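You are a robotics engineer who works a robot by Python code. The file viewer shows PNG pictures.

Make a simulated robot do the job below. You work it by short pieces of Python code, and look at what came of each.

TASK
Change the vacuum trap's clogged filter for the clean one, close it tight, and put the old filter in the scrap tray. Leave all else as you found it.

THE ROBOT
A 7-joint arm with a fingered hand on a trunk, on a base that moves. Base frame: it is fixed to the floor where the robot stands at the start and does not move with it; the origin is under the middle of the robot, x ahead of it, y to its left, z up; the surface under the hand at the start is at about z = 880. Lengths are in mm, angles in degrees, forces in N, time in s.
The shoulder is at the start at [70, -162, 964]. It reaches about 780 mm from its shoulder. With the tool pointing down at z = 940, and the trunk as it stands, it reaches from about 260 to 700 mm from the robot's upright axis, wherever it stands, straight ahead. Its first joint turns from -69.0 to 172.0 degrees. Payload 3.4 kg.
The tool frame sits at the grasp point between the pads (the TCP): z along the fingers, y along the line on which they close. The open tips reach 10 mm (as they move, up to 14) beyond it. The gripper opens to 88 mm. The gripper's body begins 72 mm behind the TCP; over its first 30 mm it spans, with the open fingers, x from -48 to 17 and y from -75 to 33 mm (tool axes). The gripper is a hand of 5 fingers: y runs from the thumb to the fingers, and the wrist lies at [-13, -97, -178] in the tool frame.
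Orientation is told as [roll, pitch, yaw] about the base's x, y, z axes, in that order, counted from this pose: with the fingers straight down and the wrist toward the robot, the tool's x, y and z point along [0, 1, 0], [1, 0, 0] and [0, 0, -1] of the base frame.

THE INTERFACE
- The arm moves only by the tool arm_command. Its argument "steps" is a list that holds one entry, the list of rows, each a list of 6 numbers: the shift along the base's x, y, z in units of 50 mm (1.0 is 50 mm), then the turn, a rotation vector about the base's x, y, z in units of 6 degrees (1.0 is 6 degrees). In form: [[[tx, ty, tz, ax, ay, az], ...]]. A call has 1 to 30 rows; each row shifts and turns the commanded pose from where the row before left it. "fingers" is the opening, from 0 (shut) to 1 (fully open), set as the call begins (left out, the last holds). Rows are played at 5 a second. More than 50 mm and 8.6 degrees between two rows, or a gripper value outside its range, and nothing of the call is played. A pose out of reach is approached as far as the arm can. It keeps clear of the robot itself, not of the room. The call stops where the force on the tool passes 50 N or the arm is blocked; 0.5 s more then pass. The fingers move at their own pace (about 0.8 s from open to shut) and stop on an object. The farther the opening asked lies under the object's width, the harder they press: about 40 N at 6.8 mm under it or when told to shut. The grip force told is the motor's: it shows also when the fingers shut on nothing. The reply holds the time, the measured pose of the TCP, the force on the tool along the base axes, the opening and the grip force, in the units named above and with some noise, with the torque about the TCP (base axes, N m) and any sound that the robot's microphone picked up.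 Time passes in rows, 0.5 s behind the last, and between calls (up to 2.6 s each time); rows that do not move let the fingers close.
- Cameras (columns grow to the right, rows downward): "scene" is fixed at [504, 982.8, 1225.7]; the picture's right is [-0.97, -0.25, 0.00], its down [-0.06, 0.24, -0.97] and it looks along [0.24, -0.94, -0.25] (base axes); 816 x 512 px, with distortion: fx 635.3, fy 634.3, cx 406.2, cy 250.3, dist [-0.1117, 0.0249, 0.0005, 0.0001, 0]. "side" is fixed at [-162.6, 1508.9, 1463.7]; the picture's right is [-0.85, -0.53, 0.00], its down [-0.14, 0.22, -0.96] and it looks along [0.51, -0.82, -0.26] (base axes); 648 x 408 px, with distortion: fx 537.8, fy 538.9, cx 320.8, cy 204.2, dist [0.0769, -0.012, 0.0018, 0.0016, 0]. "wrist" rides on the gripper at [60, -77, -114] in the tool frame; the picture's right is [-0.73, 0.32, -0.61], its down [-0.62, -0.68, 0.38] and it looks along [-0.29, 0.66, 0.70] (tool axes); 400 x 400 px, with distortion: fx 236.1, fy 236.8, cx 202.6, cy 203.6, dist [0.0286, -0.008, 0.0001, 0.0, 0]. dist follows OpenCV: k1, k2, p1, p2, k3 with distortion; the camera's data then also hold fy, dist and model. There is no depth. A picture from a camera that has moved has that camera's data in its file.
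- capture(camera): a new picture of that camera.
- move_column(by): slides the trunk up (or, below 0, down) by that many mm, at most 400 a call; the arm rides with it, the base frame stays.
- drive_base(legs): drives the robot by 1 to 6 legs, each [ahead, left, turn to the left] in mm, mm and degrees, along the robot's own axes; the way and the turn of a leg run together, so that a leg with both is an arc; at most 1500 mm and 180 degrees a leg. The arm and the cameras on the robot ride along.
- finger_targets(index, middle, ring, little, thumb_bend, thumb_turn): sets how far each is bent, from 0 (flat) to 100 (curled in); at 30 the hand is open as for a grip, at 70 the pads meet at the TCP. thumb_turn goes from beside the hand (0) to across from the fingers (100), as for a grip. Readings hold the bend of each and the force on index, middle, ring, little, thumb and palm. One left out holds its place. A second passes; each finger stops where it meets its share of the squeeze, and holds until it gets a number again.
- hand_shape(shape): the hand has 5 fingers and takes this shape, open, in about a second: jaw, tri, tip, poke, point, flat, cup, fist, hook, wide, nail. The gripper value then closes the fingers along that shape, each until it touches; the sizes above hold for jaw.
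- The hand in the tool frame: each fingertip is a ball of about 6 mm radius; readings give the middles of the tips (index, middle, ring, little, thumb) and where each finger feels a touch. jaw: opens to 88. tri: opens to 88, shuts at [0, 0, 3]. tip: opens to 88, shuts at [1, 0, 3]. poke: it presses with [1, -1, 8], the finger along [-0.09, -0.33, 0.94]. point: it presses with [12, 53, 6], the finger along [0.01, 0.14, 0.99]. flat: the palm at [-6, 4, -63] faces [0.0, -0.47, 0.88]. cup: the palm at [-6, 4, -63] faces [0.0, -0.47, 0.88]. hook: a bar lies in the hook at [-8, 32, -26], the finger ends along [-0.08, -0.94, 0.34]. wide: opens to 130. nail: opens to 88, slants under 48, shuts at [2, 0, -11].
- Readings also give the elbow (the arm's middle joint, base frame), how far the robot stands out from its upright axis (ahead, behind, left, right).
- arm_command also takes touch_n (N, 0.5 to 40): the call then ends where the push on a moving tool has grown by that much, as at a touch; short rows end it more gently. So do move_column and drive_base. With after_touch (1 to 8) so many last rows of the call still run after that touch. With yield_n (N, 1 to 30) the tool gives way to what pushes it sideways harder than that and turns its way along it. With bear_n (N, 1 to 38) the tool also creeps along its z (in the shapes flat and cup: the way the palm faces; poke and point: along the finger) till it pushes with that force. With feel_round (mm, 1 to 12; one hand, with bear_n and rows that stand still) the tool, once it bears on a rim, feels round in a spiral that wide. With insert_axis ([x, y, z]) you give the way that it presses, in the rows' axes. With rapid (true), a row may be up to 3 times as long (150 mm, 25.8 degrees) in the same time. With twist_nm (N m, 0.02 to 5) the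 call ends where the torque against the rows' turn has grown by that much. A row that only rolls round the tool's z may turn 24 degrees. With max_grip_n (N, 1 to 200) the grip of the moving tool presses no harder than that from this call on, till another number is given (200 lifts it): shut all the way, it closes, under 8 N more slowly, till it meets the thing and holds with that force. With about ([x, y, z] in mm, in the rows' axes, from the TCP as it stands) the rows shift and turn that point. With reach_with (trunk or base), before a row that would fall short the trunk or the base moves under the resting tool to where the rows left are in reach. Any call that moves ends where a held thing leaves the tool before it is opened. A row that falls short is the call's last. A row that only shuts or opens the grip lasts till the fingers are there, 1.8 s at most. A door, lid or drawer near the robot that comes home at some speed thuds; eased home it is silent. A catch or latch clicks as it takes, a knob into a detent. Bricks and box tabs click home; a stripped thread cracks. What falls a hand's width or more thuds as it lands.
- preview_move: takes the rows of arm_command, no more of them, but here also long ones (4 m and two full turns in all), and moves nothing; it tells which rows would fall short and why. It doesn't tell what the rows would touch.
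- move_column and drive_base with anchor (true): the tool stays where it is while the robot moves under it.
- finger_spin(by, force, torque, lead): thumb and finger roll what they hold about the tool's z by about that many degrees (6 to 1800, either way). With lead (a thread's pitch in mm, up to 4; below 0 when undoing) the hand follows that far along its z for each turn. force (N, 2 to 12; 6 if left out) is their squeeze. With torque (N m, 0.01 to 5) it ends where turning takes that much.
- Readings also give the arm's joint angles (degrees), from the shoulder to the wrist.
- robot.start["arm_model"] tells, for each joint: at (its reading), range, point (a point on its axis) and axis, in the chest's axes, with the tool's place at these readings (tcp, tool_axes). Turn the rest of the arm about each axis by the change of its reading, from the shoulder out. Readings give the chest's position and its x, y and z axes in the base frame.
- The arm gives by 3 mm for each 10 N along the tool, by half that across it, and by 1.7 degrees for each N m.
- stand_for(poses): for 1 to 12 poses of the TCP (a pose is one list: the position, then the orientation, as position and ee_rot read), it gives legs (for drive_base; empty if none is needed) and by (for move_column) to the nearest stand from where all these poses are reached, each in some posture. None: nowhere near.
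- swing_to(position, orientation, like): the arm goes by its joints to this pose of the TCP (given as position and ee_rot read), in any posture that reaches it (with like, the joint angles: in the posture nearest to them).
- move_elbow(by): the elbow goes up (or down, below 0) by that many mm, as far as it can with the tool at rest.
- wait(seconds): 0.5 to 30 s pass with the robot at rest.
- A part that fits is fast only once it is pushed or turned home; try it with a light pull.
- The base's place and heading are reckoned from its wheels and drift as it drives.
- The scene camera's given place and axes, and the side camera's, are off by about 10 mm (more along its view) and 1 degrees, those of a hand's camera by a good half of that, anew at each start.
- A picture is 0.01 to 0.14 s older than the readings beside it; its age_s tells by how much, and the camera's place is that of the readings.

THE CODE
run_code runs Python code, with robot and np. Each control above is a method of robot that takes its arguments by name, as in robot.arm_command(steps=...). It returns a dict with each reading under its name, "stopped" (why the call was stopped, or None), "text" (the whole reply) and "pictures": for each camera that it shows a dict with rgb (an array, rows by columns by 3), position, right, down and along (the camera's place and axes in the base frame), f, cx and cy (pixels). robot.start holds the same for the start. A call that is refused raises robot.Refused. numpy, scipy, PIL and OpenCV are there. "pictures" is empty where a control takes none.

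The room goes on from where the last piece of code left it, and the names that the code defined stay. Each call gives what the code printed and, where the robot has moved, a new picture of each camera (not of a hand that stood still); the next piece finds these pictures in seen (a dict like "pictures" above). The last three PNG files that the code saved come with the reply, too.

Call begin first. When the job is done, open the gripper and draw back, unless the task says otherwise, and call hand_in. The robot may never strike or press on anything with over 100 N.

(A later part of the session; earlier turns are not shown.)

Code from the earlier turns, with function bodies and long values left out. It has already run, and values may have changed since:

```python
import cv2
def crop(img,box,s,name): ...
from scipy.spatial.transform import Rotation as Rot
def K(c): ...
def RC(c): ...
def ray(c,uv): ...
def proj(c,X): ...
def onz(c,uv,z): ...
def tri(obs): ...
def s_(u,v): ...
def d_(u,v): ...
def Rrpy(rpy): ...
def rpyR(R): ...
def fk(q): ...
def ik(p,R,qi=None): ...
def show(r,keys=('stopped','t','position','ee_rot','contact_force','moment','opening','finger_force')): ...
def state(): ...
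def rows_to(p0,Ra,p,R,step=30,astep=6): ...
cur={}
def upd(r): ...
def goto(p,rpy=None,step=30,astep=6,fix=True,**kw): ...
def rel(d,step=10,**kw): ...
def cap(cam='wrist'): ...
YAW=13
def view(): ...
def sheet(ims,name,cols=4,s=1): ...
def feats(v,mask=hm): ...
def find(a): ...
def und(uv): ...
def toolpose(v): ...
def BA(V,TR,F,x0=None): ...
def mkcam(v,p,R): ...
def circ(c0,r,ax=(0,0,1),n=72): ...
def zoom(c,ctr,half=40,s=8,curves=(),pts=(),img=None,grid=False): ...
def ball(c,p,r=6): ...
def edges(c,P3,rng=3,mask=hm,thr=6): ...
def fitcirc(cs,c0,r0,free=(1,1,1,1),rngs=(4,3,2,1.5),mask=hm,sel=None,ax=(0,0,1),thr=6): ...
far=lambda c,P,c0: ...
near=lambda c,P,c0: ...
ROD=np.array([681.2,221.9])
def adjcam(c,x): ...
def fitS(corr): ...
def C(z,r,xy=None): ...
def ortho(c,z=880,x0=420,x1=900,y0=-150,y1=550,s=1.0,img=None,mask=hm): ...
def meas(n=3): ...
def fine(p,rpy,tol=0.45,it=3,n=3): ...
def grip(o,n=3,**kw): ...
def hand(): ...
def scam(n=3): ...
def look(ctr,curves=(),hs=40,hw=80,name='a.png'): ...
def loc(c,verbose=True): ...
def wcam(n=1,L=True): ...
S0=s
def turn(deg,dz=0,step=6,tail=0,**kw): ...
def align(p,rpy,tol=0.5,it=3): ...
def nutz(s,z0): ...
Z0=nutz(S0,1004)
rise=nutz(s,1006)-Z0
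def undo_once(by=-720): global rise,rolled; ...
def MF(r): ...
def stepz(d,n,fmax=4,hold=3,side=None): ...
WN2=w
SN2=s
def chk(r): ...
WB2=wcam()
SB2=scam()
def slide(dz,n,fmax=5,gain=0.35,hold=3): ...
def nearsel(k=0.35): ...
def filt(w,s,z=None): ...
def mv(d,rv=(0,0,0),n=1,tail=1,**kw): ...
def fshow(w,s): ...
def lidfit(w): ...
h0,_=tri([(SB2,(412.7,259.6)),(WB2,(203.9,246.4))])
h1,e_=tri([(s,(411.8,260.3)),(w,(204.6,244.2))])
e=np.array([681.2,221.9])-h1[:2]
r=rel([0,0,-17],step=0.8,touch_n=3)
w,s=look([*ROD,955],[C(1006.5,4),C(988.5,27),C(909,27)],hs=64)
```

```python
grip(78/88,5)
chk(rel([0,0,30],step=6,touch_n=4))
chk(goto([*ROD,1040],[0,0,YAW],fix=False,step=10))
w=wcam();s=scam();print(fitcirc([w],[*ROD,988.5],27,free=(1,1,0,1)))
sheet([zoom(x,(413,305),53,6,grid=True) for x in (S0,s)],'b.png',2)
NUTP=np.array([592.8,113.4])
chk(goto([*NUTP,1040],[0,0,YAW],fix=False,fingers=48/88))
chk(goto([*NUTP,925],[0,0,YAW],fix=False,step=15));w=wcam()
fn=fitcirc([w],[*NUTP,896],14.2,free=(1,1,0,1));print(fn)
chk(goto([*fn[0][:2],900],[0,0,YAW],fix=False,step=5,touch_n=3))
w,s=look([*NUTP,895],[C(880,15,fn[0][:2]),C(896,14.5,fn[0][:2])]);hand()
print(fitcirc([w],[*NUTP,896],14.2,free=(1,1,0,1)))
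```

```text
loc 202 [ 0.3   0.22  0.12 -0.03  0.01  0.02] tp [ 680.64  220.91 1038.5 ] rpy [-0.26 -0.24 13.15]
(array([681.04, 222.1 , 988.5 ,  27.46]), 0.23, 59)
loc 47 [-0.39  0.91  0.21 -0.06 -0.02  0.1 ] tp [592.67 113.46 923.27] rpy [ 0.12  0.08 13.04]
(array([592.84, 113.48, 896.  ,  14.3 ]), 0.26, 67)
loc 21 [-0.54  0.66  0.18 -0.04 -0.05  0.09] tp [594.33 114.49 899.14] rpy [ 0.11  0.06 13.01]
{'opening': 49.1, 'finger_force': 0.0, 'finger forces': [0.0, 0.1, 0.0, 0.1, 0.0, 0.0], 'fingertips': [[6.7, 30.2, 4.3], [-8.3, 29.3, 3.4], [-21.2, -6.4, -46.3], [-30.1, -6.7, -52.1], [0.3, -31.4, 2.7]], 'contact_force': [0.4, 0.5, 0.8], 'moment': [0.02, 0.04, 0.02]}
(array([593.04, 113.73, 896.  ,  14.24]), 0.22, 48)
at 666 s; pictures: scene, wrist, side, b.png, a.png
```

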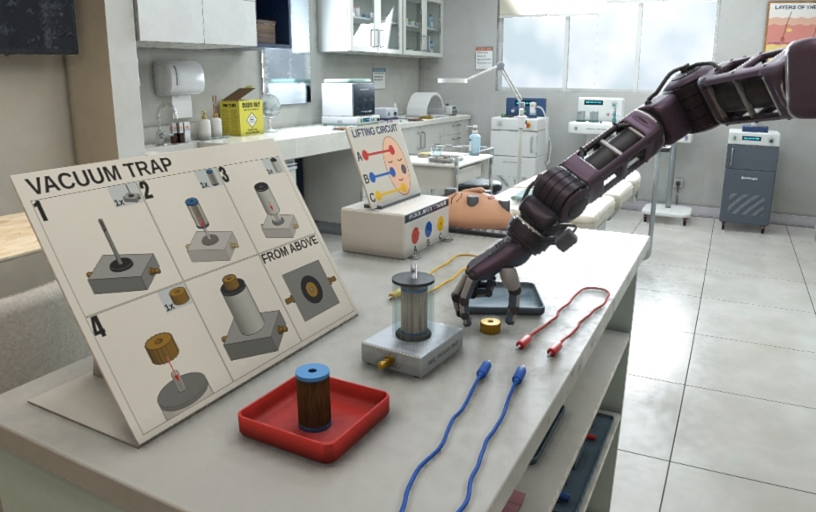

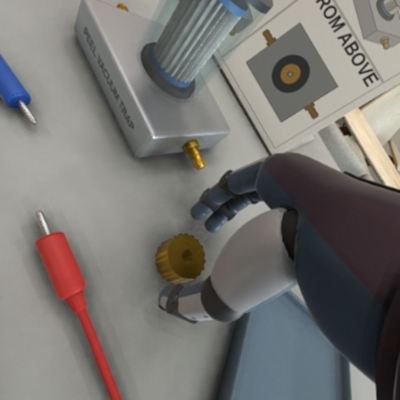

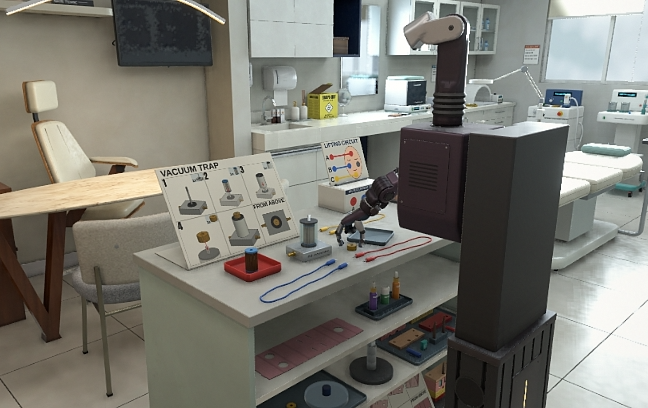

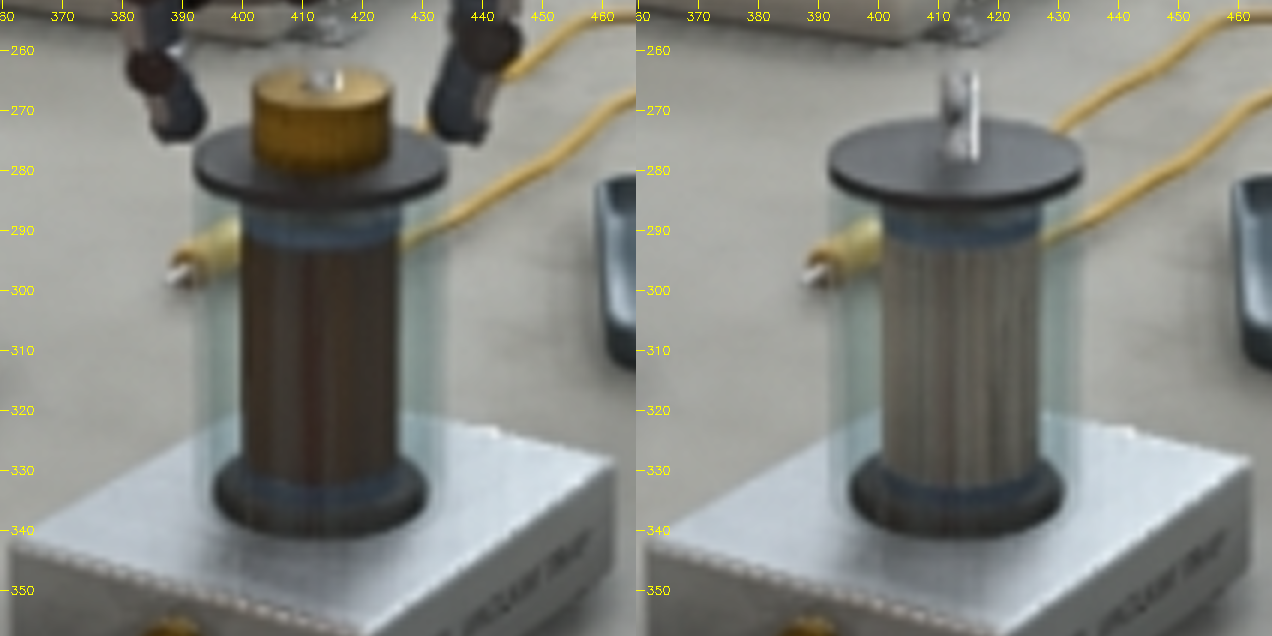

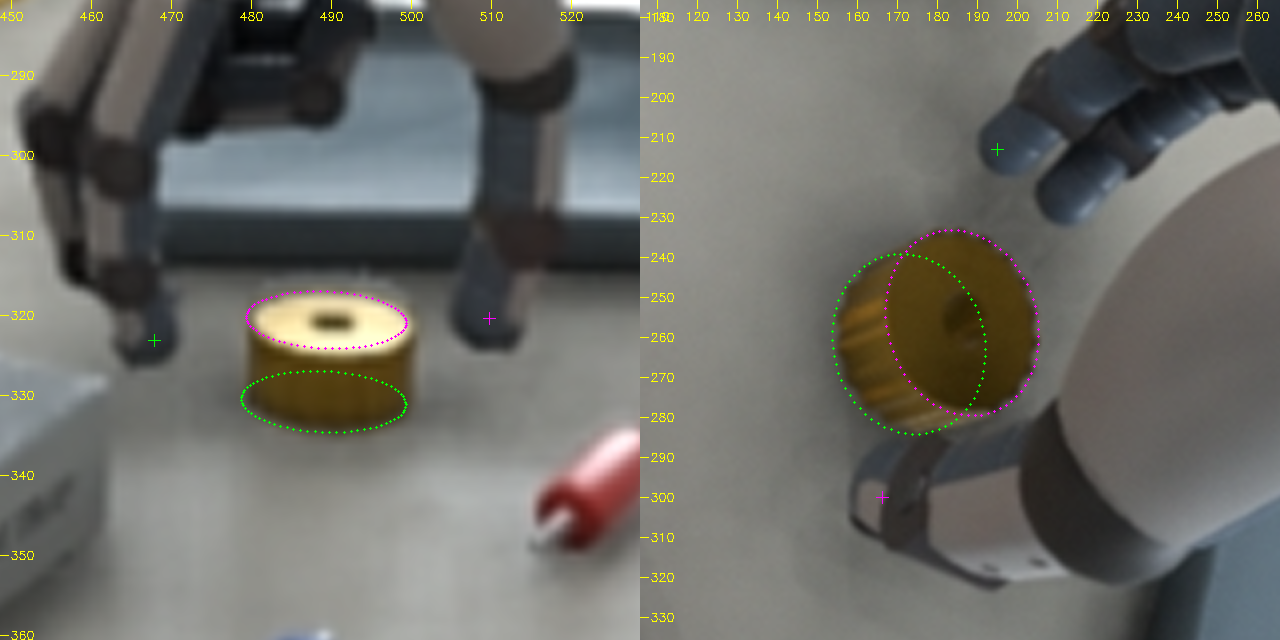

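```python
chk(rel(np.array([592.8,113.2,891.3])-w['tp'],step=2,touch_n=3))
r=grip(0,9,max_grip_n=5);hand()
r=grip(0,5,max_grip_n=15);hand()
chk(rel([0,0,12],step=3));hand()
chk(goto([*NUTP,1040],[0,0,YAW],fix=False,step=12))
chk(goto([*ROD,1040],[0,0,YAW],fix=False,step=12))
w=wcam();chk(rel(np.array([681.2,221.5,1022.5])-w['tp'],step=4,touch_n=2.5))
w=align([681.2,221.5,1022],[0,0,YAW],it=1);s=scam();hand()
def nutfit(w,s):
    z=w['tp'][2]+4.7
    a=fitcirc([w],[*w['tp'][:2],z],4.2,free=(1,1,0,1),rngs=(4,3,2,1.5),mask=None,thr=2);return a
print(nutfit(w,s),nutfit(WN2,SN2))
sheet([zoom(x,(413,262),32,10,grid=True) for x in (SN2,s)]+[zoom(x,(186,252),32,10,[C(1006.5,4)[::3]],grid=True) for x in (WN2,w)],'b.png',2)
```

```text
{'opening': 20.0, 'finger_force': 5.2, 'finger forces': [3.5, 1.8, 0.0, 0.1, 5.3, 0.0], 'fingertips': [[8.2, 16.2, 4.2], [-7.9, 15.7, 2.7], [-21.4, -5.4, -53.6], [-30.6, -6.3, -58.5], [1.0, -20.1, 2.6]], 'contact_force': [-0.6, -0.3, 0.2], 'moment': [-0.01, 0.01, -0.01]}
{'opening': 19.3, 'finger_force': 14.7, 'finger forces': [9.2, 6.9, 0.1, 0.0, 15.3, 0.0], 'fingertips': [[7.4, 16.3, 4.0], [-6.9, 14.3, 3.5], [-21.5, -3.3, -54.6], [-31.5, -4.3, -59.1], [0.6, -18.9, 3.4]], 'contact_force': [-0.3, -0.2, 0.0], 'moment': [0.01, -0.02, 0.03]}
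{'opening': 18.9, 'finger_force': 14.3, 'finger forces': [9.1, 7.0, 0.0, 0.0, 15.2, 0.1], 'fingertips': [[7.4, 16.3, 4.0], [-6.9, 14.3, 3.5], [-22.4, -3.5, -54.2], [-31.5, -4.3, -59.1], [0.6, -18.9, 3.4]], 'contact_force': [0.3, -0.3, -1.2], 'moment': [-0.02, 0.02, -0.02]}
loc 206 [-0.27 -0.62 -0.28 -0.1   0.07 -0.01] tp [ 682.59  222.23 1039.2 ] rpy [-0.25 -0.25 12.97]
loc 171 [-0.21  0.71 -0.5  -0.06  0.05  0.  ] tp [ 679.64  222.22 1023.52] rpy [-0.25 -0.25 12.96]
loc 162 [ 0.36 -0.06  0.43 -0.05  0.06 -0.02] tp [ 680.92  222.28 1021.7 ] rpy [-0.17  0.29 12.97]
{'opening': 18.0, 'finger_force': 14.8, 'finger forces': [8.9, 7.3, 0.0, 0.0, 15.0, 0.0], 'fingertips': [[7.4, 16.2, 4.2], [-7.9, 14.9, 2.7], [-21.0, -4.2, -54.7], [-31.5, -4.3, -59.1], [-0.2, -18.5, 2.8]], 'contact_force': [0.0, 1.1, -1.3], 'moment': [0.01, 0.01, 0.01]}
(array([ 681.98,  222.06, 1026.4 ,    4.12]), 0.01, 72) (array([ 681.62,  222.07, 1026.04,    4.08]), 0.02, 72)
at 683 s; pictures: scene, wrist, side, b.png
```

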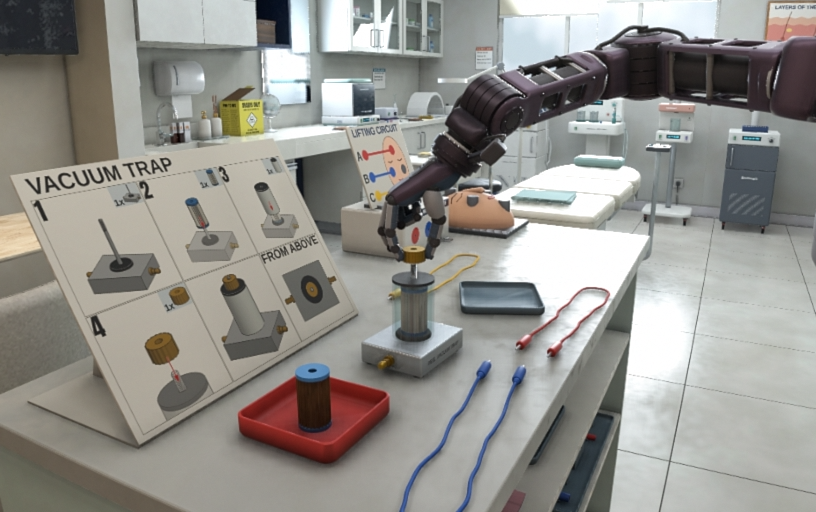

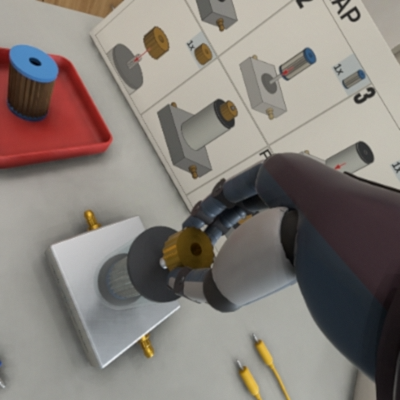

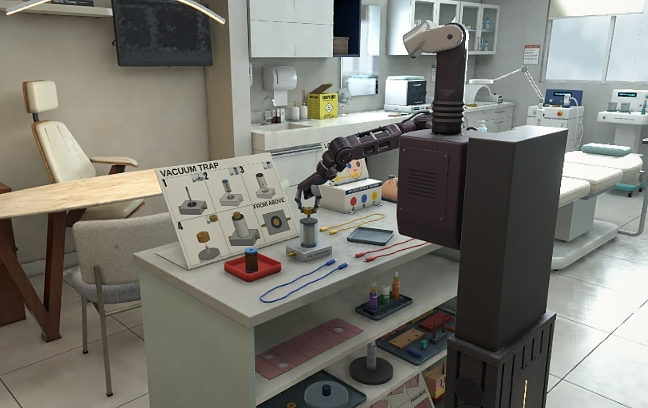

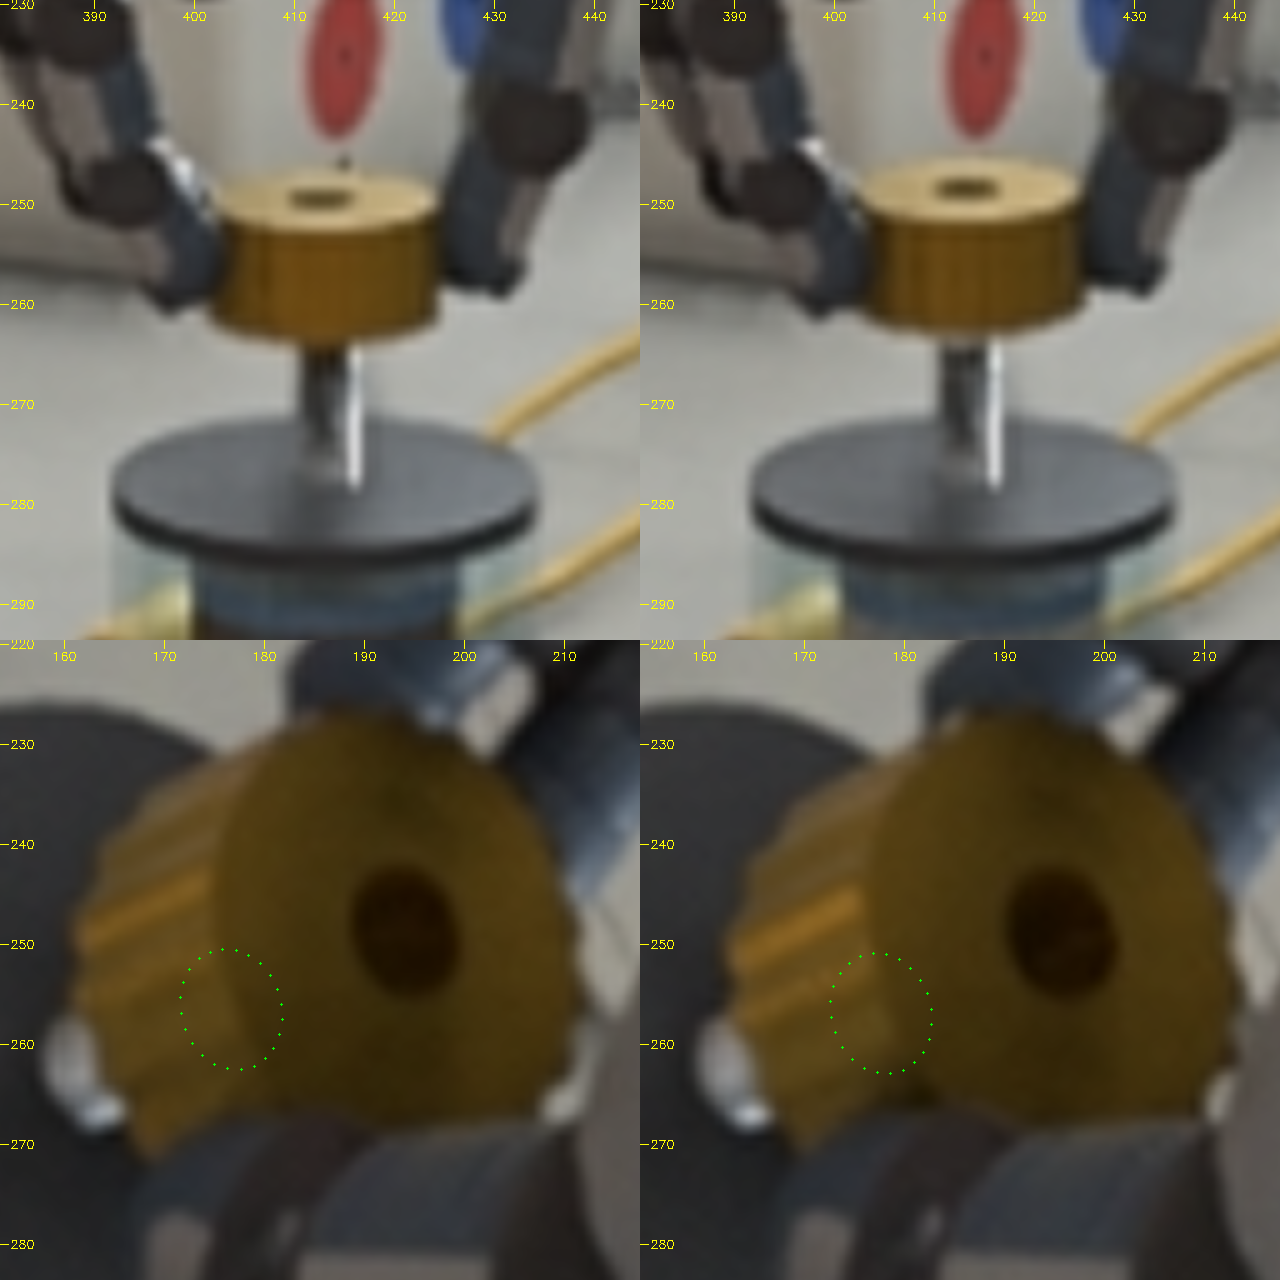

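```python
chk(mv([0.0,-0.3,0]))
r=rel([0,0,-9],step=0.6,touch_n=2);show(r)
w=wcam();s=scam();print(cur['F'])
if not r['stopped']:
    r=rel([0,0,-11],step=0.6,touch_n=3);show(r)
    w=wcam();s=scam();print(cur['F'])
print('rise',nutz(s,w['tp'][2]+4.7)-Z0)
sheet([zoom(s,(413,268),32,10,grid=True),zoom(w,(186,252),32,10,[C(1006.5,4)[::3]],grid=True)],'b.png',2)
```

```text
{'stopped': None, 't': 687.2, 'position': [681.9, 221.8, 1012.7], 'ee_rot': [-0.1, 0.2, 13.0], 'contact_force': [0.3, -0.8, -0.7], 'moment': [0.01, -0.01, -0.01], 'opening': 18.0, 'finger_force': 15.2}
loc 149 [ 0.34  0.01 -0.04 -0.08 -0.01  0.03] tp [ 681.64  221.16 1012.66] rpy [-0.16  0.24 12.99]
[-1.1  0.1 -0.9]
{'stopped': "stopped in row 16: the force on the tool changed by as much as was asked; the commanded pose now lies on the row's line, as far along as the tool got", 't': 691.4, 'position': [680.8, 221.9, 1003.8], 'ee_rot': [-0.1, 0.2, 13.0], 'contact_force': [0.8, 1.3, -2.0], 'moment': [0.01, -0.03, 0.0], 'opening': 17.7, 'finger_force': 15.2}
loc 150 [-0.03  0.2   0.01 -0.04  0.04  0.01] tp [ 681.41  222.24 1003.7 ] rpy [-0.15  0.25 12.96]
[-1.2  1.9 -2.4]
rise 5.3042783538875256
at 692 s; pictures: scene, wrist, side, b.png
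```

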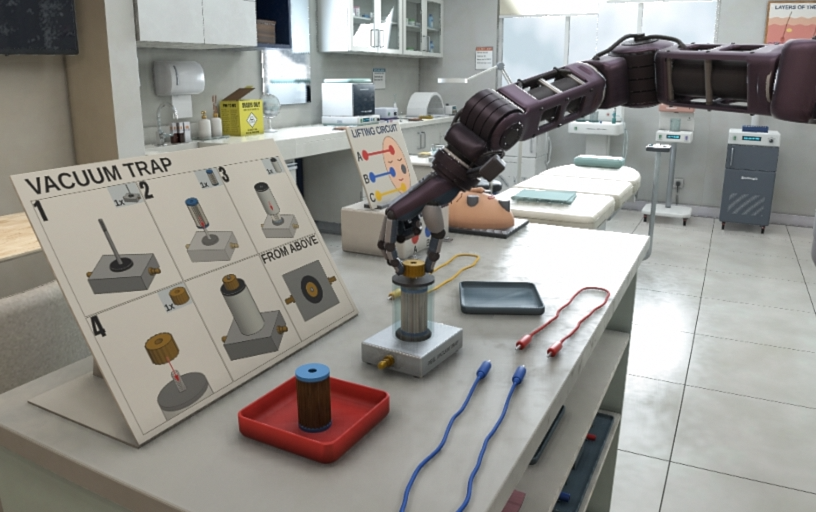

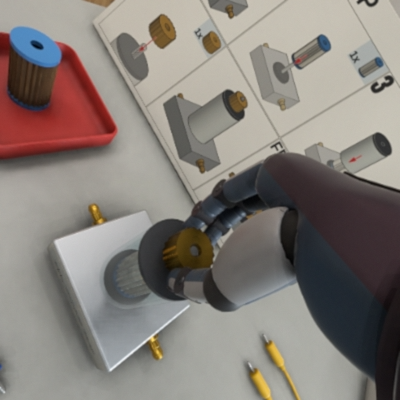

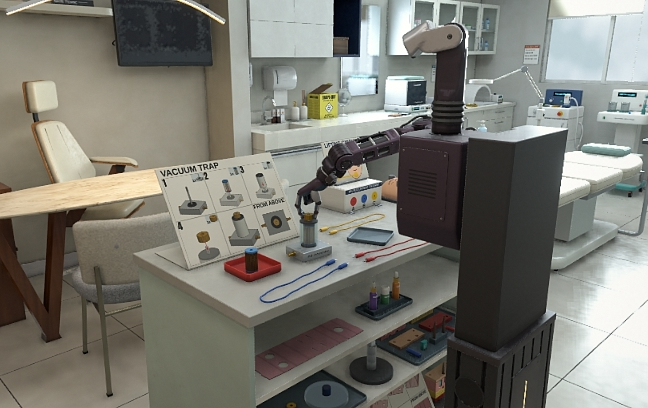

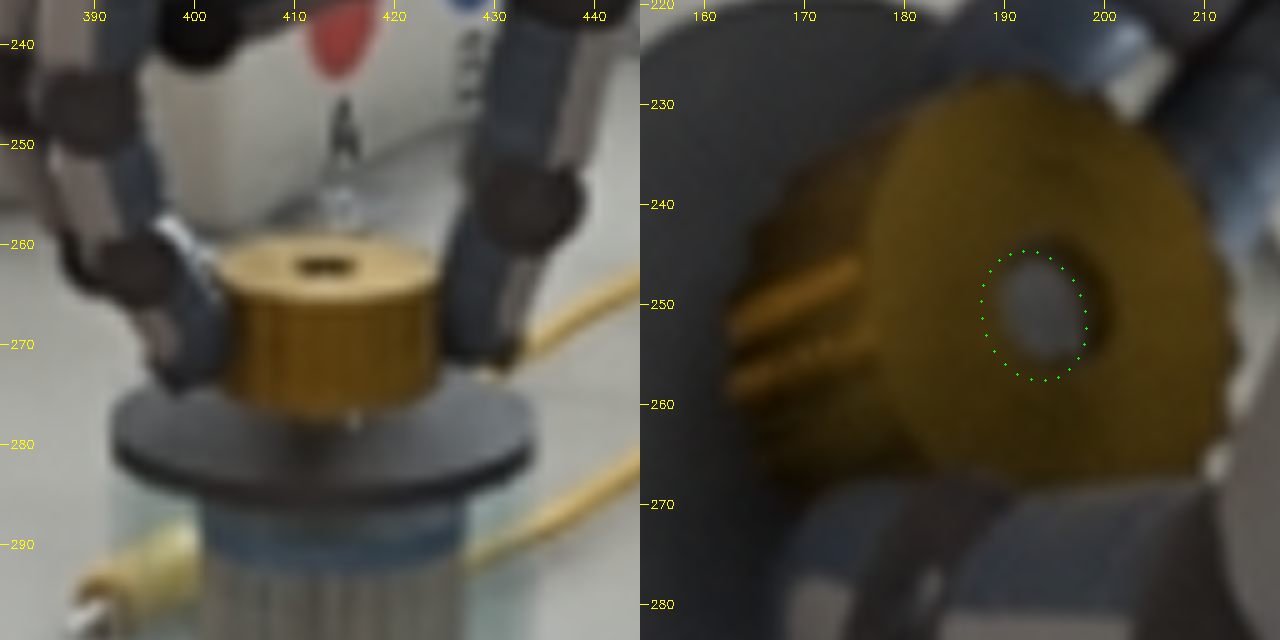

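```python
chk(mv([-0.3,0.5,-0.9]))
done=0
def stroke(deg=55,tw=0.15,step=5):
    global done
    y0=cur['r']['ee_rot'][2]
    r=turn(-deg,dz=-1.25*deg/360,step=step,tail=2,twist_nm=tw)
    d=y0-r['ee_rot'][2];done+=d
    print('stroke %.0f total %.0f'%(d,done),r['position'],r['contact_force'],r['moment'],r['opening'],r['finger_force'],r['stopped'] or '',r.get('sound',''))
    return r
def regrip(f=12):
    global rise
    grip(42/88,3);turn(YAW-cur['r']['ee_rot'][2],tail=1,step=8)
    s=scam();rise=nutz(s,Z0+max(0,5.3-done/360*1.25))-Z0
    w=wcam();e=np.array([681.1,221.8,999.3+rise])-w['tp'];ea=Rot.from_matrix(Rrpy([0,0,YAW])@w['tR'].T).as_rotvec(degrees=True)
    assert np.abs(e).max()<5
    if np.abs(e).max()>0.7 or np.abs(ea[:2]).max()>0.5: mv(e,ea if np.abs(ea[:2]).max()>0.5 else (0,0,0))
    r=grip(0,4,max_grip_n=f);print('rise %.2f'%rise,MF(r),r['opening'],r['finger_force'])
r=stroke();print(r['text'])
for k in range(3):
    if r['stopped']: break
    regrip();r=stroke()
```

```text
stroke 55 total 55 [680.7, 221.8, 1003.2] [-2.2, 1.3, -1.3] [-0.02, 0.02, 0.03] 17.8 14.9  
t: 695.2
position: [680.7, 221.8, 1003.2]
ee_rot: [0.1, 0.3, -41.9]
contact_force: [-2.2, 1.3, -1.3]
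mean force: [-1.51, 0.41, -1.44]
moment: [-0.02, 0.02, 0.03]
opening: 17.8
finger_force: 14.9
shape: tri
bend: [61.0, 62.0, 100.0, 100.0, 60.0, 100.0]
finger forces: [9.4, 6.8, 0.1, 0.0, 15.9, 0.0]
fingertips: [[6.6, 14.5, 3.6], [-7.7, 14.2, 3.0], [-21.0, -4.2, -54.7], [-31.5, -4.3, -59.1], [-1.8, -19.9, 3.1]]
touch: [[5.7, 11.7, 4.1], [-5.2, 10.9, 3.1], -, -, [-1.6, -15.3, 2.8]]
joint angles: [104.7, 24.9, -121.0, 101.6, 61.6, -74.9, 114.3]
elbow: [454.2, 90.8, 1296.5]
joints allow a turn about the tool's z of: [60.0, -60.0]
trunk travel left (down, up): [-719.0, 221.0]
robot x, y, heading: [165.0, 431.0, -12.2]
stands out: [590.0, 261.0, 261.0, 341.0]
chest position: [164.6, 427.4, 1234.8]
chest axes: [[0.9774, -0.2114, -0.0008], [0.2114, 0.9774, 0.0012], [0.0005, -0.0013, 1.0]]
loc 149 [-0.03  0.2   0.27  0.01  0.05  0.02] tp [ 681.21  221.88 1003.53] rpy [-0.26  0.18 12.82]
rise 5.12 [0.05 0.25 0.25] 19.8 10.1
stroke 55 total 110 [679.6, 221.6, 1005.0] [-0.7, -3.0, 0.5] [-0.03, -0.02, 0.03] 20.9 11.2  
loc 149 [ 0.27  0.02 -0.06 -0.01  0.07  0.02] tp [ 681.21  221.44 1004.31] rpy [-0.2   0.22 12.82]
rise 4.94 [ 0.41  0.09 -0.04] 20.3 8.4
stroke 56 total 165 [681.1, 221.8, 1004.0] [-2.9, -2.2, 0.4] [-0.01, 0.03, 0.06] 20.3 12.2  
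loc 147 [ 0.21 -0.22 -0.28 -0.03  0.04  0.05] tp [ 680.64  222.19 1003.5 ] rpy [-0.07  0.35 13.25]
rise 4.78 [-0.21 -0.43 -0.01] 21.2 8.4
stroke 55 total 220 [680.3, 222.1, 1002.9] [-3.8, 0.3, -0.1] [0.04, 0.02, 0.05] 20.2 12.6
at 722 s; pictures: scene, wrist, side
```

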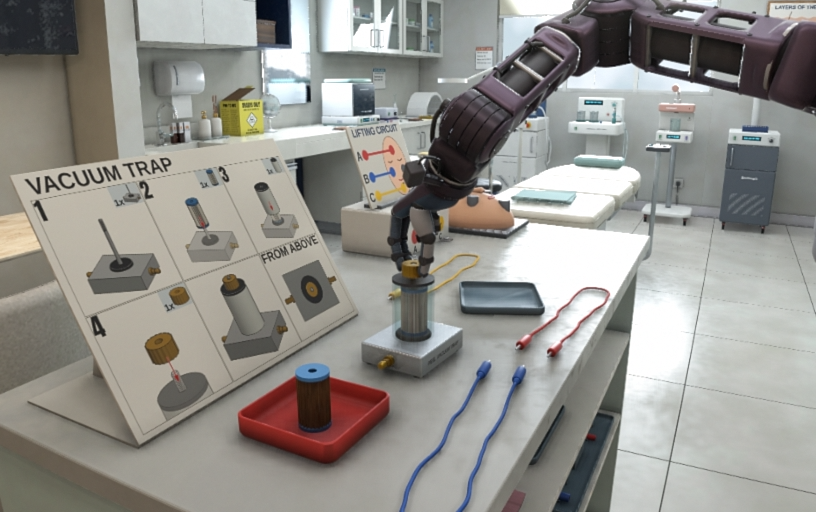

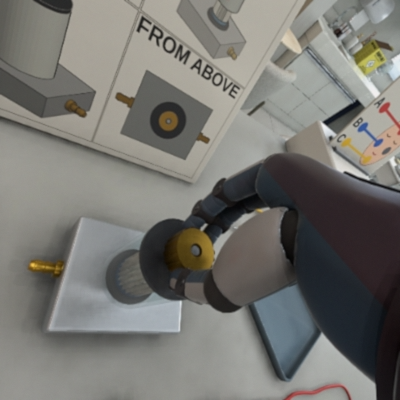

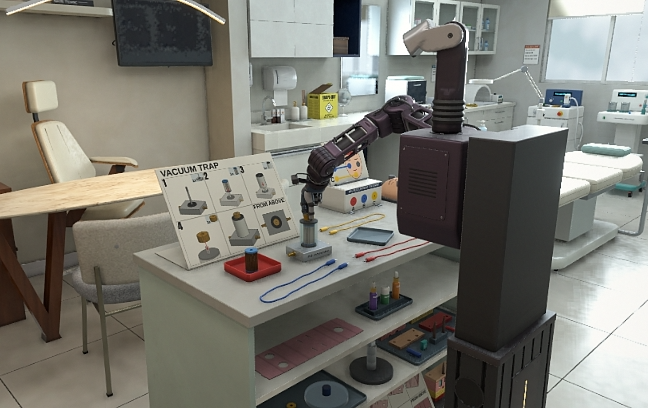

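```python
def turn(deg,dz=0,step=6,tail=0,dxy=(0,0),**kw):
    n=int(np.ceil(abs(deg)/step));return upd(robot.arm_command(steps=[[[dxy[0]/n/50,dxy[1]/n/50,dz/n/50,0,0,deg/n/6]]*n+[[0]*6]*tail],**kw))
def stroke(deg=55,tw=0.15,step=5):
    global done
    y0=cur['r']['ee_rot'][2]
    r=turn(-deg,dz=-1.25*deg/360,step=step,tail=3,twist_nm=tw,dxy=(-0.7*deg/55,-0.3*deg/55))
    d=y0-r['ee_rot'][2];done+=d
    print('stroke %.0f total %.0f'%(d,done),r['position'],MF(r),r['moment'],r['opening'],r['finger_force'],r['stopped'] or '',[l for l in r['text'].split('\n') if 'sound' in l or 'hear' in l])
    return r
def blockshift(s):
    a=cv2.cvtColor(S0['rgb'][340:382,356:468],cv2.COLOR_RGB2GRAY).astype(np.float32);b=cv2.cvtColor(s['rgb'][340:382,356:468],cv2.COLOR_RGB2GRAY).astype(np.float32)
    return np.round(cv2.findTransformECC(a,b,np.eye(2,3,dtype=np.float32),cv2.MOTION_TRANSLATION)[1][:,2],2)
for k in range(10):
    regrip();r=stroke()
    if r['stopped']: break
print(blockshift(scam()))
```

```text
loc 152 [ 0.24 -0.35  0.1  -0.06  0.06 -0.01] tp [ 681.16  221.39 1003.48] rpy [-0.08  0.14 12.9 ]
rise 4.63 [0.25 0.16 0.06] 22.3 8.6
stroke 55 total 275 [679.7, 222.2, 1004.2] [-0.26 -1.09 -0.18] [-0.01, 0.02, 0.04] 21.0 8.4  []
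loc 145 [-0.26 -0.01  0.05 -0.02  0.04 -0.03] tp [ 680.3   220.94 1004.02] rpy [-0.01  0.24 13.07]
rise 4.43 [0.11 0.18 0.03] 21.8 12.2
stroke 55 total 330 [679.9, 222.8, 1004.4] [ 0.49 -2.4  -0.28] [-0.06, -0.03, 0.02] 21.9 11.9  []
loc 153 [-0.29  0.74 -0.9   0.03  0.04  0.04] tp [ 679.2   222.3  1003.59] rpy [-0.1   0.33 12.76]
rise 4.09 [ 0.24 -0.06  0.2 ] 21.0 11.7
stroke 55 total 385 [680.2, 222.1, 1003.6] [ 0.63 -1.53  0.45] [0.01, 0.0, -0.01] 20.7 12.4  []
loc 159 [ 0.23 -0.25 -0.16  0.01  0.08  0.03] tp [ 681.23  222.44 1004.16] rpy [-0.07  0.23 12.54]
rise 3.91 [ 0.45 -0.03 -0.02] 24.2 8.7
stroke 55 total 440 [677.4, 222.0, 1002.1] [ 0.58 -1.37  0.05] [0.01, -0.02, 0.03] 22.4 11.8  []
loc 150 [-0.02  0.64  0.02  0.    0.07  0.01] tp [ 678.82  220.74 1002.73] rpy [-0.13  0.06 12.79]
rise 3.76 [0.43 0.18 0.1 ] 21.0 8.8
stroke 55 total 495 [680.7, 221.4, 1002.3] [ 0.25 -2.9   0.05] [-0.01, -0.01, 0.02] 21.7 12.5  []
loc 154 [-0.31  1.57 -0.67 -0.02  0.   -0.03] tp [ 680.8   222.74 1002.76] rpy [-0.22  0.11 12.72]
rise 3.58 [0.37 0.13 0.01] 20.6 11.8
stroke 55 total 550 [680.5, 221.2, 1003.2] [ 0.13 -2.13  0.07] [-0.06, 0.02, 0.01] 21.4 10.1  []
loc 157 [ 0.25 -0.39  0.14 -0.03 -0.    0.05] tp [ 679.18  221.11 1003.21] rpy [-0.09  0.11 13.13]
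rise 3.42 [-0.34  0.06  0.07] 20.5 12.2
stroke 55 total 605 [681.0, 221.8, 1002.5] [-0.89 -2.84 -0.24] [-0.01, 0.04, 0.01] 19.9 12.1  []
loc 160 [-0.09 -0.23  0.53  0.    0.   -0.02] tp [ 680.81  221.5  1002.88] rpy [ 0.19  0.35 12.82]
rise 3.23 [-0.13  0.07  0.17] 23.6 8.3
stroke 55 total 660 [679.1, 222.9, 1003.3] [-0.79 -2.08 -0.21] [-0.01, -0.01, 0.06] 22.3 12.3  []
loc 147 [ 0.15  0.58  0.19 -0.02 -0.    0.05] tp [ 678.73  222.15 1004.26] rpy [-0.12  0.23 13.15]
rise 2.93 [ 0.2   0.36 -0.05] 21.6 9.4
stroke 55 total 715 [680.2, 222.0, 1000.4] [0.76 0.11 0.18] [0.0, -0.03, 0.05] 21.1 11.0  []
loc 153 [-0.42 -0.58  1.17 -0.05  0.03 -0.03] tp [ 680.39  221.48 1000.43] rpy [-0.21  0.21 13.08]
rise 2.67 [0.81 0.07 0.25] 21.6 12.5
stroke 55 total 770 [680.4, 222.4, 1001.8] [ 0.97 -2.1   0.04] [-0.02, 0.0, 0.02] 20.6 12.0  []
[ 0.02 -0.03]
at 818 s; pictures: scene, wrist, side
```

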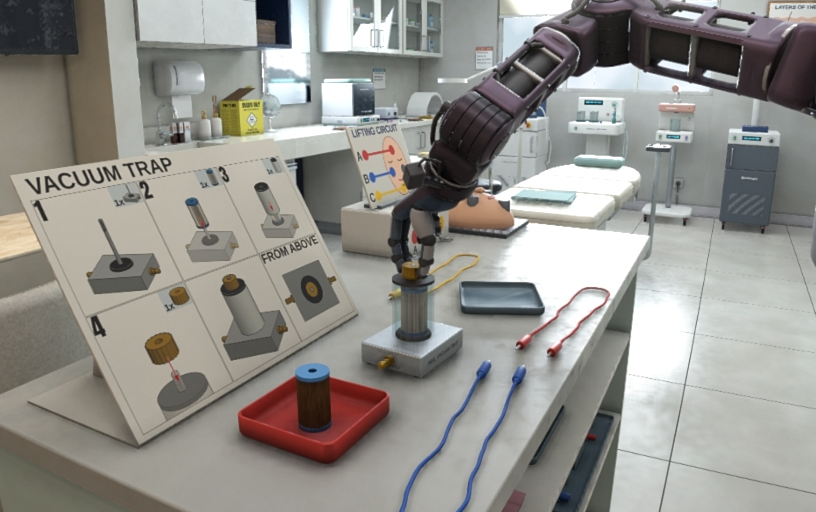

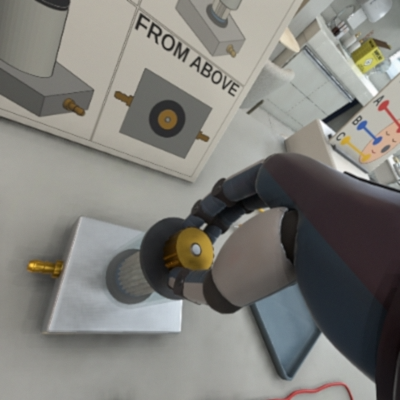

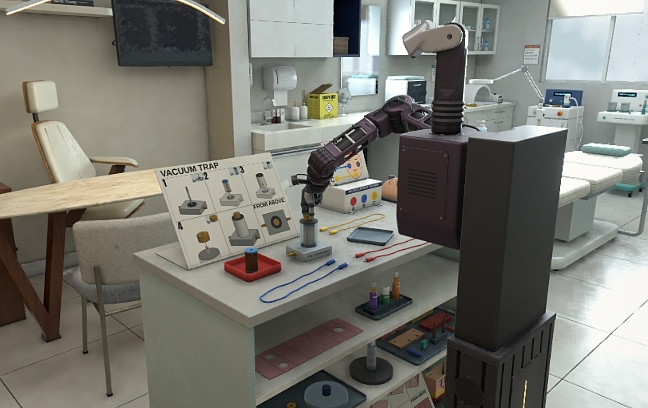

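```python
for k in range(11):
    regrip();r=stroke()
    if r['stopped'] or abs(r['moment'][2])>0.1: break
print(blockshift(scam()))
```

```text
loc 147 [-0.59 -0.19 -0.63  0.05  0.1   0.03] tp [ 680.26  221.72 1002.  ] rpy [-0.19  0.07 12.97]
rise 2.54 [0.11 0.02 0.07] 21.7 9.1
stroke 55 total 825 [680.5, 221.9, 1002.6] [ 0.74 -0.1   0.14] [0.04, -0.01, 0.02] 22.2 8.5  []
loc 148 [ 0.35  0.04  1.12 -0.01  0.04  0.04] tp [ 679.5   222.82 1002.02] rpy [-0.19  0.04 12.98]
rise 2.35 [0.7  0.32 0.06] 21.8 8.3
stroke 55 total 880 [679.5, 220.5, 1002.2] [-0.58 -2.85  0.19] [-0.02, -0.02, 0.02] 19.8 11.8  []
loc 154 [-0.42  0.21  0.14 -0.02  0.08 -0.01] tp [ 679.49  221.21 1002.21] rpy [-0.1   0.4  13.09]
rise 2.16 [-0.31 -0.1   0.06] 23.1 11.5
stroke 55 total 935 [681.1, 222.0, 999.1] [-1.67 -0.28  0.32] [0.01, -0.01, 0.05] 22.6 12.2  []
loc 129 [-0.1   0.88  1.79  0.04 -0.03 -0.  ] tp [ 680.51  222.02 1000.65] rpy [-0.1   0.28 13.2 ]
rise 1.98 [-0.19  0.04 -0.07] 22.9 11.6
stroke 55 total 990 [678.9, 222.9, 1001.4] [-0.02 -2.33 -0.07] [-0.05, -0.04, 0.02] 22.8 11.9  []
loc 148 [ 0.08  0.19  0.31 -0.13  0.07  0.09] tp [ 679.65  221.92 1000.99] rpy [ 0.09  0.41 12.74]
rise 1.81 [0.53 0.09 0.27] 23.3 8.0
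stroke 55 total 1044 [680.7, 222.2, 1000.3] [-0.15 -2.25 -0.09] [-0.01, -0.02, 0.05] 21.6 11.4  []
loc 140 [-0.11 -0.04  0.24 -0.09  0.06  0.06] tp [ 679.96  221.46 1000.41] rpy [-0.14  0.02 12.93]
rise 1.52 [ 0.72 -0.26  0.03] 20.1 8.7
stroke 55 total 1100 [679.9, 220.8, 1001.1] [-2.07 -5.01  1.35] [-0.03, -0.01, 0.04] 20.9 12.1  []
loc 140 [0.35 0.21 0.44 0.   0.04 0.02] tp [ 680.23  222.66 1001.53] rpy [ 0.    0.26 12.95]
rise 1.32 [-0.22  0.01  0.21] 25.0 8.8
stroke 55 total 1154 [679.6, 221.4, 1000.5] [-2.15  0.74  0.06] [0.0, 0.02, 0.04] 21.9 12.3  []
loc 152 [-0.76 -0.15  0.12 -0.07  0.1   0.02] tp [ 680.15  221.41 1000.55] rpy [-0.12  0.19 12.77]
rise 1.15 [-0.55  0.07  0.24] 22.9 8.4
stroke 55 total 1209 [678.1, 221.2, 999.9] [-1.5  -2.11  0.18] [-0.06, -0.04, 0.01] 21.6 12.2  []
loc 151 [-0.51  0.64 -0.26 -0.02  0.08  0.1 ] tp [ 680.72  221.29 1000.14] rpy [ 0.01  0.4  12.91]
rise 1.03 [0.59 0.08 0.19] 22.1 8.5
stroke 55 total 1264 [678.1, 220.9, 1000.5] [ 0.86 -1.57 -0.98] [0.01, 0.0, 0.03] 21.7 11.9  []
loc 151 [-0.07  0.96 -0.46  0.04  0.06  0.05] tp [ 679.03  221.69 1000.95] rpy [-0.18  0.33 12.72]
rise 0.87 [-0.07 -0.24  0.18] 22.2 9.8
stroke 55 total 1319 [680.6, 221.3, 999.7] [-2.34 -0.77  0.99] [0.0, 0.01, 0.02] 22.0 11.6  []
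loc 151 [-0.17 -0.04  0.05 -0.02  0.06  0.06] tp [679.84 221.58 998.82] rpy [ 0.09  0.04 13.14]
rise 0.70 [-0.12 -0.01 -0.01] 23.3 11.8
stroke 55 total 1374 [679.6, 222.7, 1001.6] [-1.85  1.47  0.04] [0.01, 0.0, 0.04] 22.5 12.1  []
[-0.04 -0.03]
at 924 s; pictures: scene, wrist, side
```

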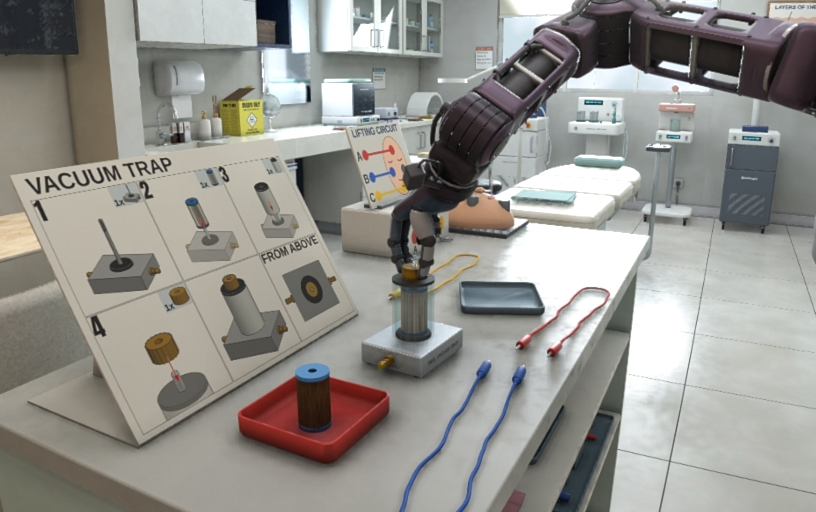

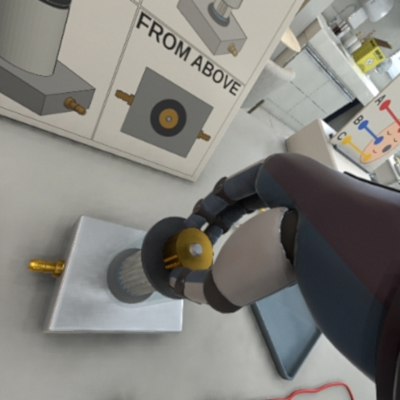

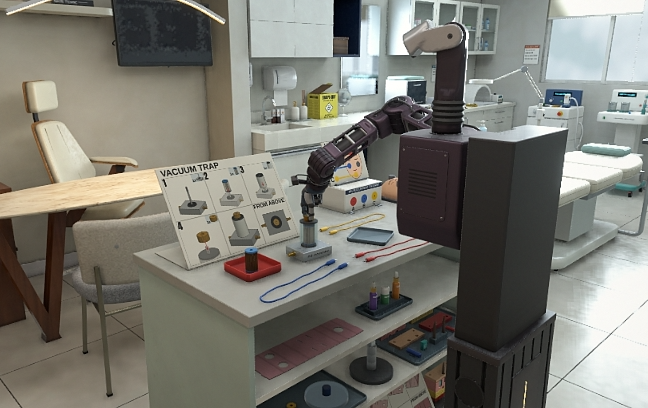

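```python
for k in range(5):
    regrip(15);r=stroke(50,0.15,2)
    if r['stopped'] or abs(r['moment'][2])>0.1: break
print(r['text']);print(blockshift(scam()))
```

```text
loc 137 [ 0.16 -0.63 -0.44 -0.07  0.06  0.08] tp [ 680.31  222.37 1000.74] rpy [-0.17  0.23 13.24]
rise 0.40 [-0.2   0.31  0.01] 22.2 12.7
stroke 50 total 1424 [680.4, 221.0, 1000.1] [-3.94  0.39 -0.29] [0.0, 0.0, 0.04] 20.6 15.0  []
loc 150 [-0.19 -0.08  0.46  0.01 -0.06  0.03] tp [ 681.19  221.81 1000.  ] rpy [-0.13  0.06 12.66]
rise 0.23 [-0.2  -0.5   0.03] 21.9 15.1
stroke 50 total 1473 [680.0, 220.6, 1001.2] [-3.44 -2.94  0.02] [0.0, -0.02, 0.04] 20.4 14.9  []
loc 147 [0.36 0.09 0.48 0.09 0.03 0.04] tp [681.3  220.3  999.57] rpy [-0.16  0.24 12.83]
rise 0.02 [-0.42 -0.13  0.1 ] 20.6 15.3
stroke 50 total 1523 [679.8, 222.4, 998.4] [-0.76 -0.05  0.22] [-0.04, -0.01, 0.04] 19.8 14.6  []
loc 140 [-0.66  0.4  -0.4  -0.02  0.09 -0.02] tp [ 681.21  222.87 1000.32] rpy [-0.18  0.23 12.67]
rise -0.04 [ 0.01 -0.05 -0.05] 22.9 9.9
stroke 21 total 1544 [680.9, 222.0, 998.4] [-2.2 -3.1  0.6] [0.0, 0.01, 0.16] 20.7 14.9 stopped in row 12: the torque grew by the amount asked; the commanded pose is now the measured one []
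t: 975.8
position: [680.9, 222.0, 998.4]
ee_rot: [0.3, 0.0, -8.4]
contact_force: [-2.2, -3.1, 0.6]
moment: [0.0, 0.01, 0.16]
opening: 20.7
finger_force: 14.9
shape: tri
bend: [60.0, 62.0, 100.0, 100.0, 60.0, 100.0]
finger forces: [8.7, 5.7, 0.0, 0.0, 15.5, 0.0]
fingertips: [[7.6, 16.7, 3.1], [-8.6, 15.5, 2.2], [-20.6, -2.4, -54.8], [-31.3, -4.6, -59.2], [-1.0, -18.3, 3.2]]
touch: [[6.1, 12.9, 3.0], [-5.0, 12.9, 3.1], -, -, [0.5, -14.9, 2.4]]
joint angles: [104.0, 35.2, -120.6, 106.3, 54.0, -54.5, 84.6]
elbow: [421.0, 47.2, 1282.6]
joints allow a turn about the tool's z of: [90.0, -30.0]
trunk travel left (down, up): [-719.0, 221.0]
robot x, y, heading: [165.0, 431.0, -12.2]
stands out: [598.0, 261.0, 261.0, 395.0]
chest position: [164.9, 425.5, 1233.2]
chest axes: [[0.9774, -0.2115, -0.0009], [0.2115, 0.9774, 0.0024], [0.0004, -0.0025, 1.0]]
stopped in row 12: the torque grew by the amount asked; the commanded pose is now the measured one
[-0.05 -0.03]
at 976 s; pictures: scene, wrist, side
```

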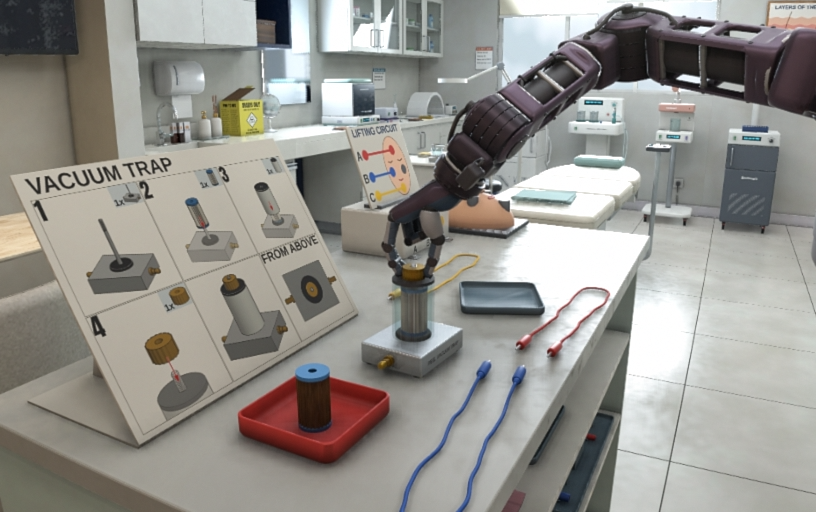

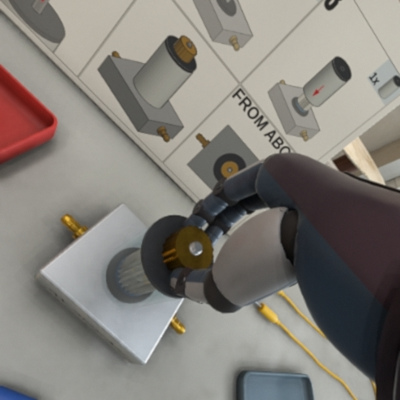

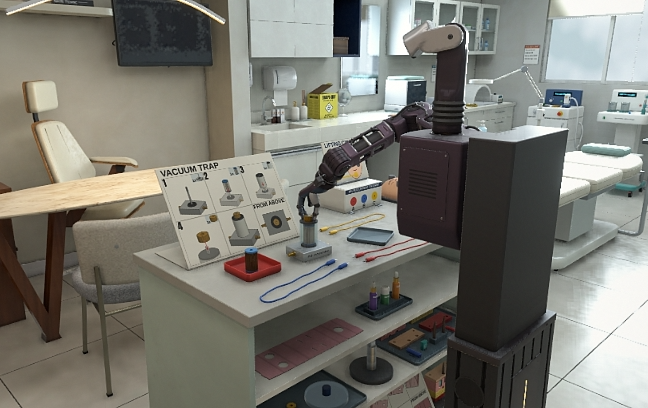

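```python
mv([-0.5,-0.7,0])
def tq(n=4):
    return np.mean([state()['moment'][2] for _ in range(n)])
for k in range(10):
    r=turn(-2,step=1,tail=1);m=tq();bs=blockshift(scam(1))
    print(r['ee_rot'][2],'Mz %.3f'%m,r['contact_force'],r['opening'],r['finger_force'],r['fingertips'][0],r['fingertips'][4],bs,r['stopped'] or '',[l for l in r['text'].split('\n') if 'sound' in l])
    if m>0.33 or np.abs(bs).max()>0.6 or r['stopped']: break
```

```text
-10.1 Mz 0.163 [-1.1, -2.6, 0.0] 20.7 14.9 [7.4, 17.5, 3.8] [-0.6, -19.3, 3.6] [-0.07 -0.04]  []
-12.2 Mz 0.188 [-1.4, -1.6, -0.8] 21.0 14.9 [7.4, 17.5, 3.8] [-0.6, -19.3, 3.6] [-0.06 -0.03]  []
-14.1 Mz 0.175 [-1.8, -0.9, -0.4] 20.9 15.1 [7.4, 17.5, 3.8] [-0.4, -19.1, 2.2] [-0.03 -0.01]  []
-16.1 Mz 0.180 [0.7, -3.6, 0.8] 20.9 15.0 [7.4, 17.5, 3.8] [-1.3, -18.0, 1.5] [-0.06 -0.07]  []
-18.1 Mz 0.190 [-0.7, -4.5, -0.4] 21.3 15.4 [7.4, 17.5, 3.8] [-0.2, -18.1, 2.4] [-0.04 -0.05]  []
-20.0 Mz 0.220 [-2.7, -3.2, 0.2] 21.3 14.5 [7.4, 17.5, 3.8] [0.3, -19.1, 2.4] [-0.09 -0.05]  []
-22.0 Mz 0.217 [-1.7, -3.6, 0.3] 21.3 15.1 [7.4, 17.5, 3.8] [0.3, -19.1, 2.4] [-0. -0.]  []
-24.1 Mz 0.075 [-0.5, -1.9, -0.1] 21.4 14.8 [7.4, 17.5, 3.8] [4.7, -17.2, 2.0] [-0.03 -0.02]  []
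-26.4 Mz -0.050 [1.7, 3.2, -0.3] 21.5 14.8 [7.4, 17.5, 3.8] [0.9, -17.9, 2.6] [-0.02 -0.05]  []
-28.9 Mz -0.077 [0.9, 4.6, 0.5] 21.6 14.7 [7.1, 15.9, 2.5] [-1.0, -18.6, 1.9] [-0.04 -0.  ]  []
at 1004 s; pictures: scene, wrist, side
```

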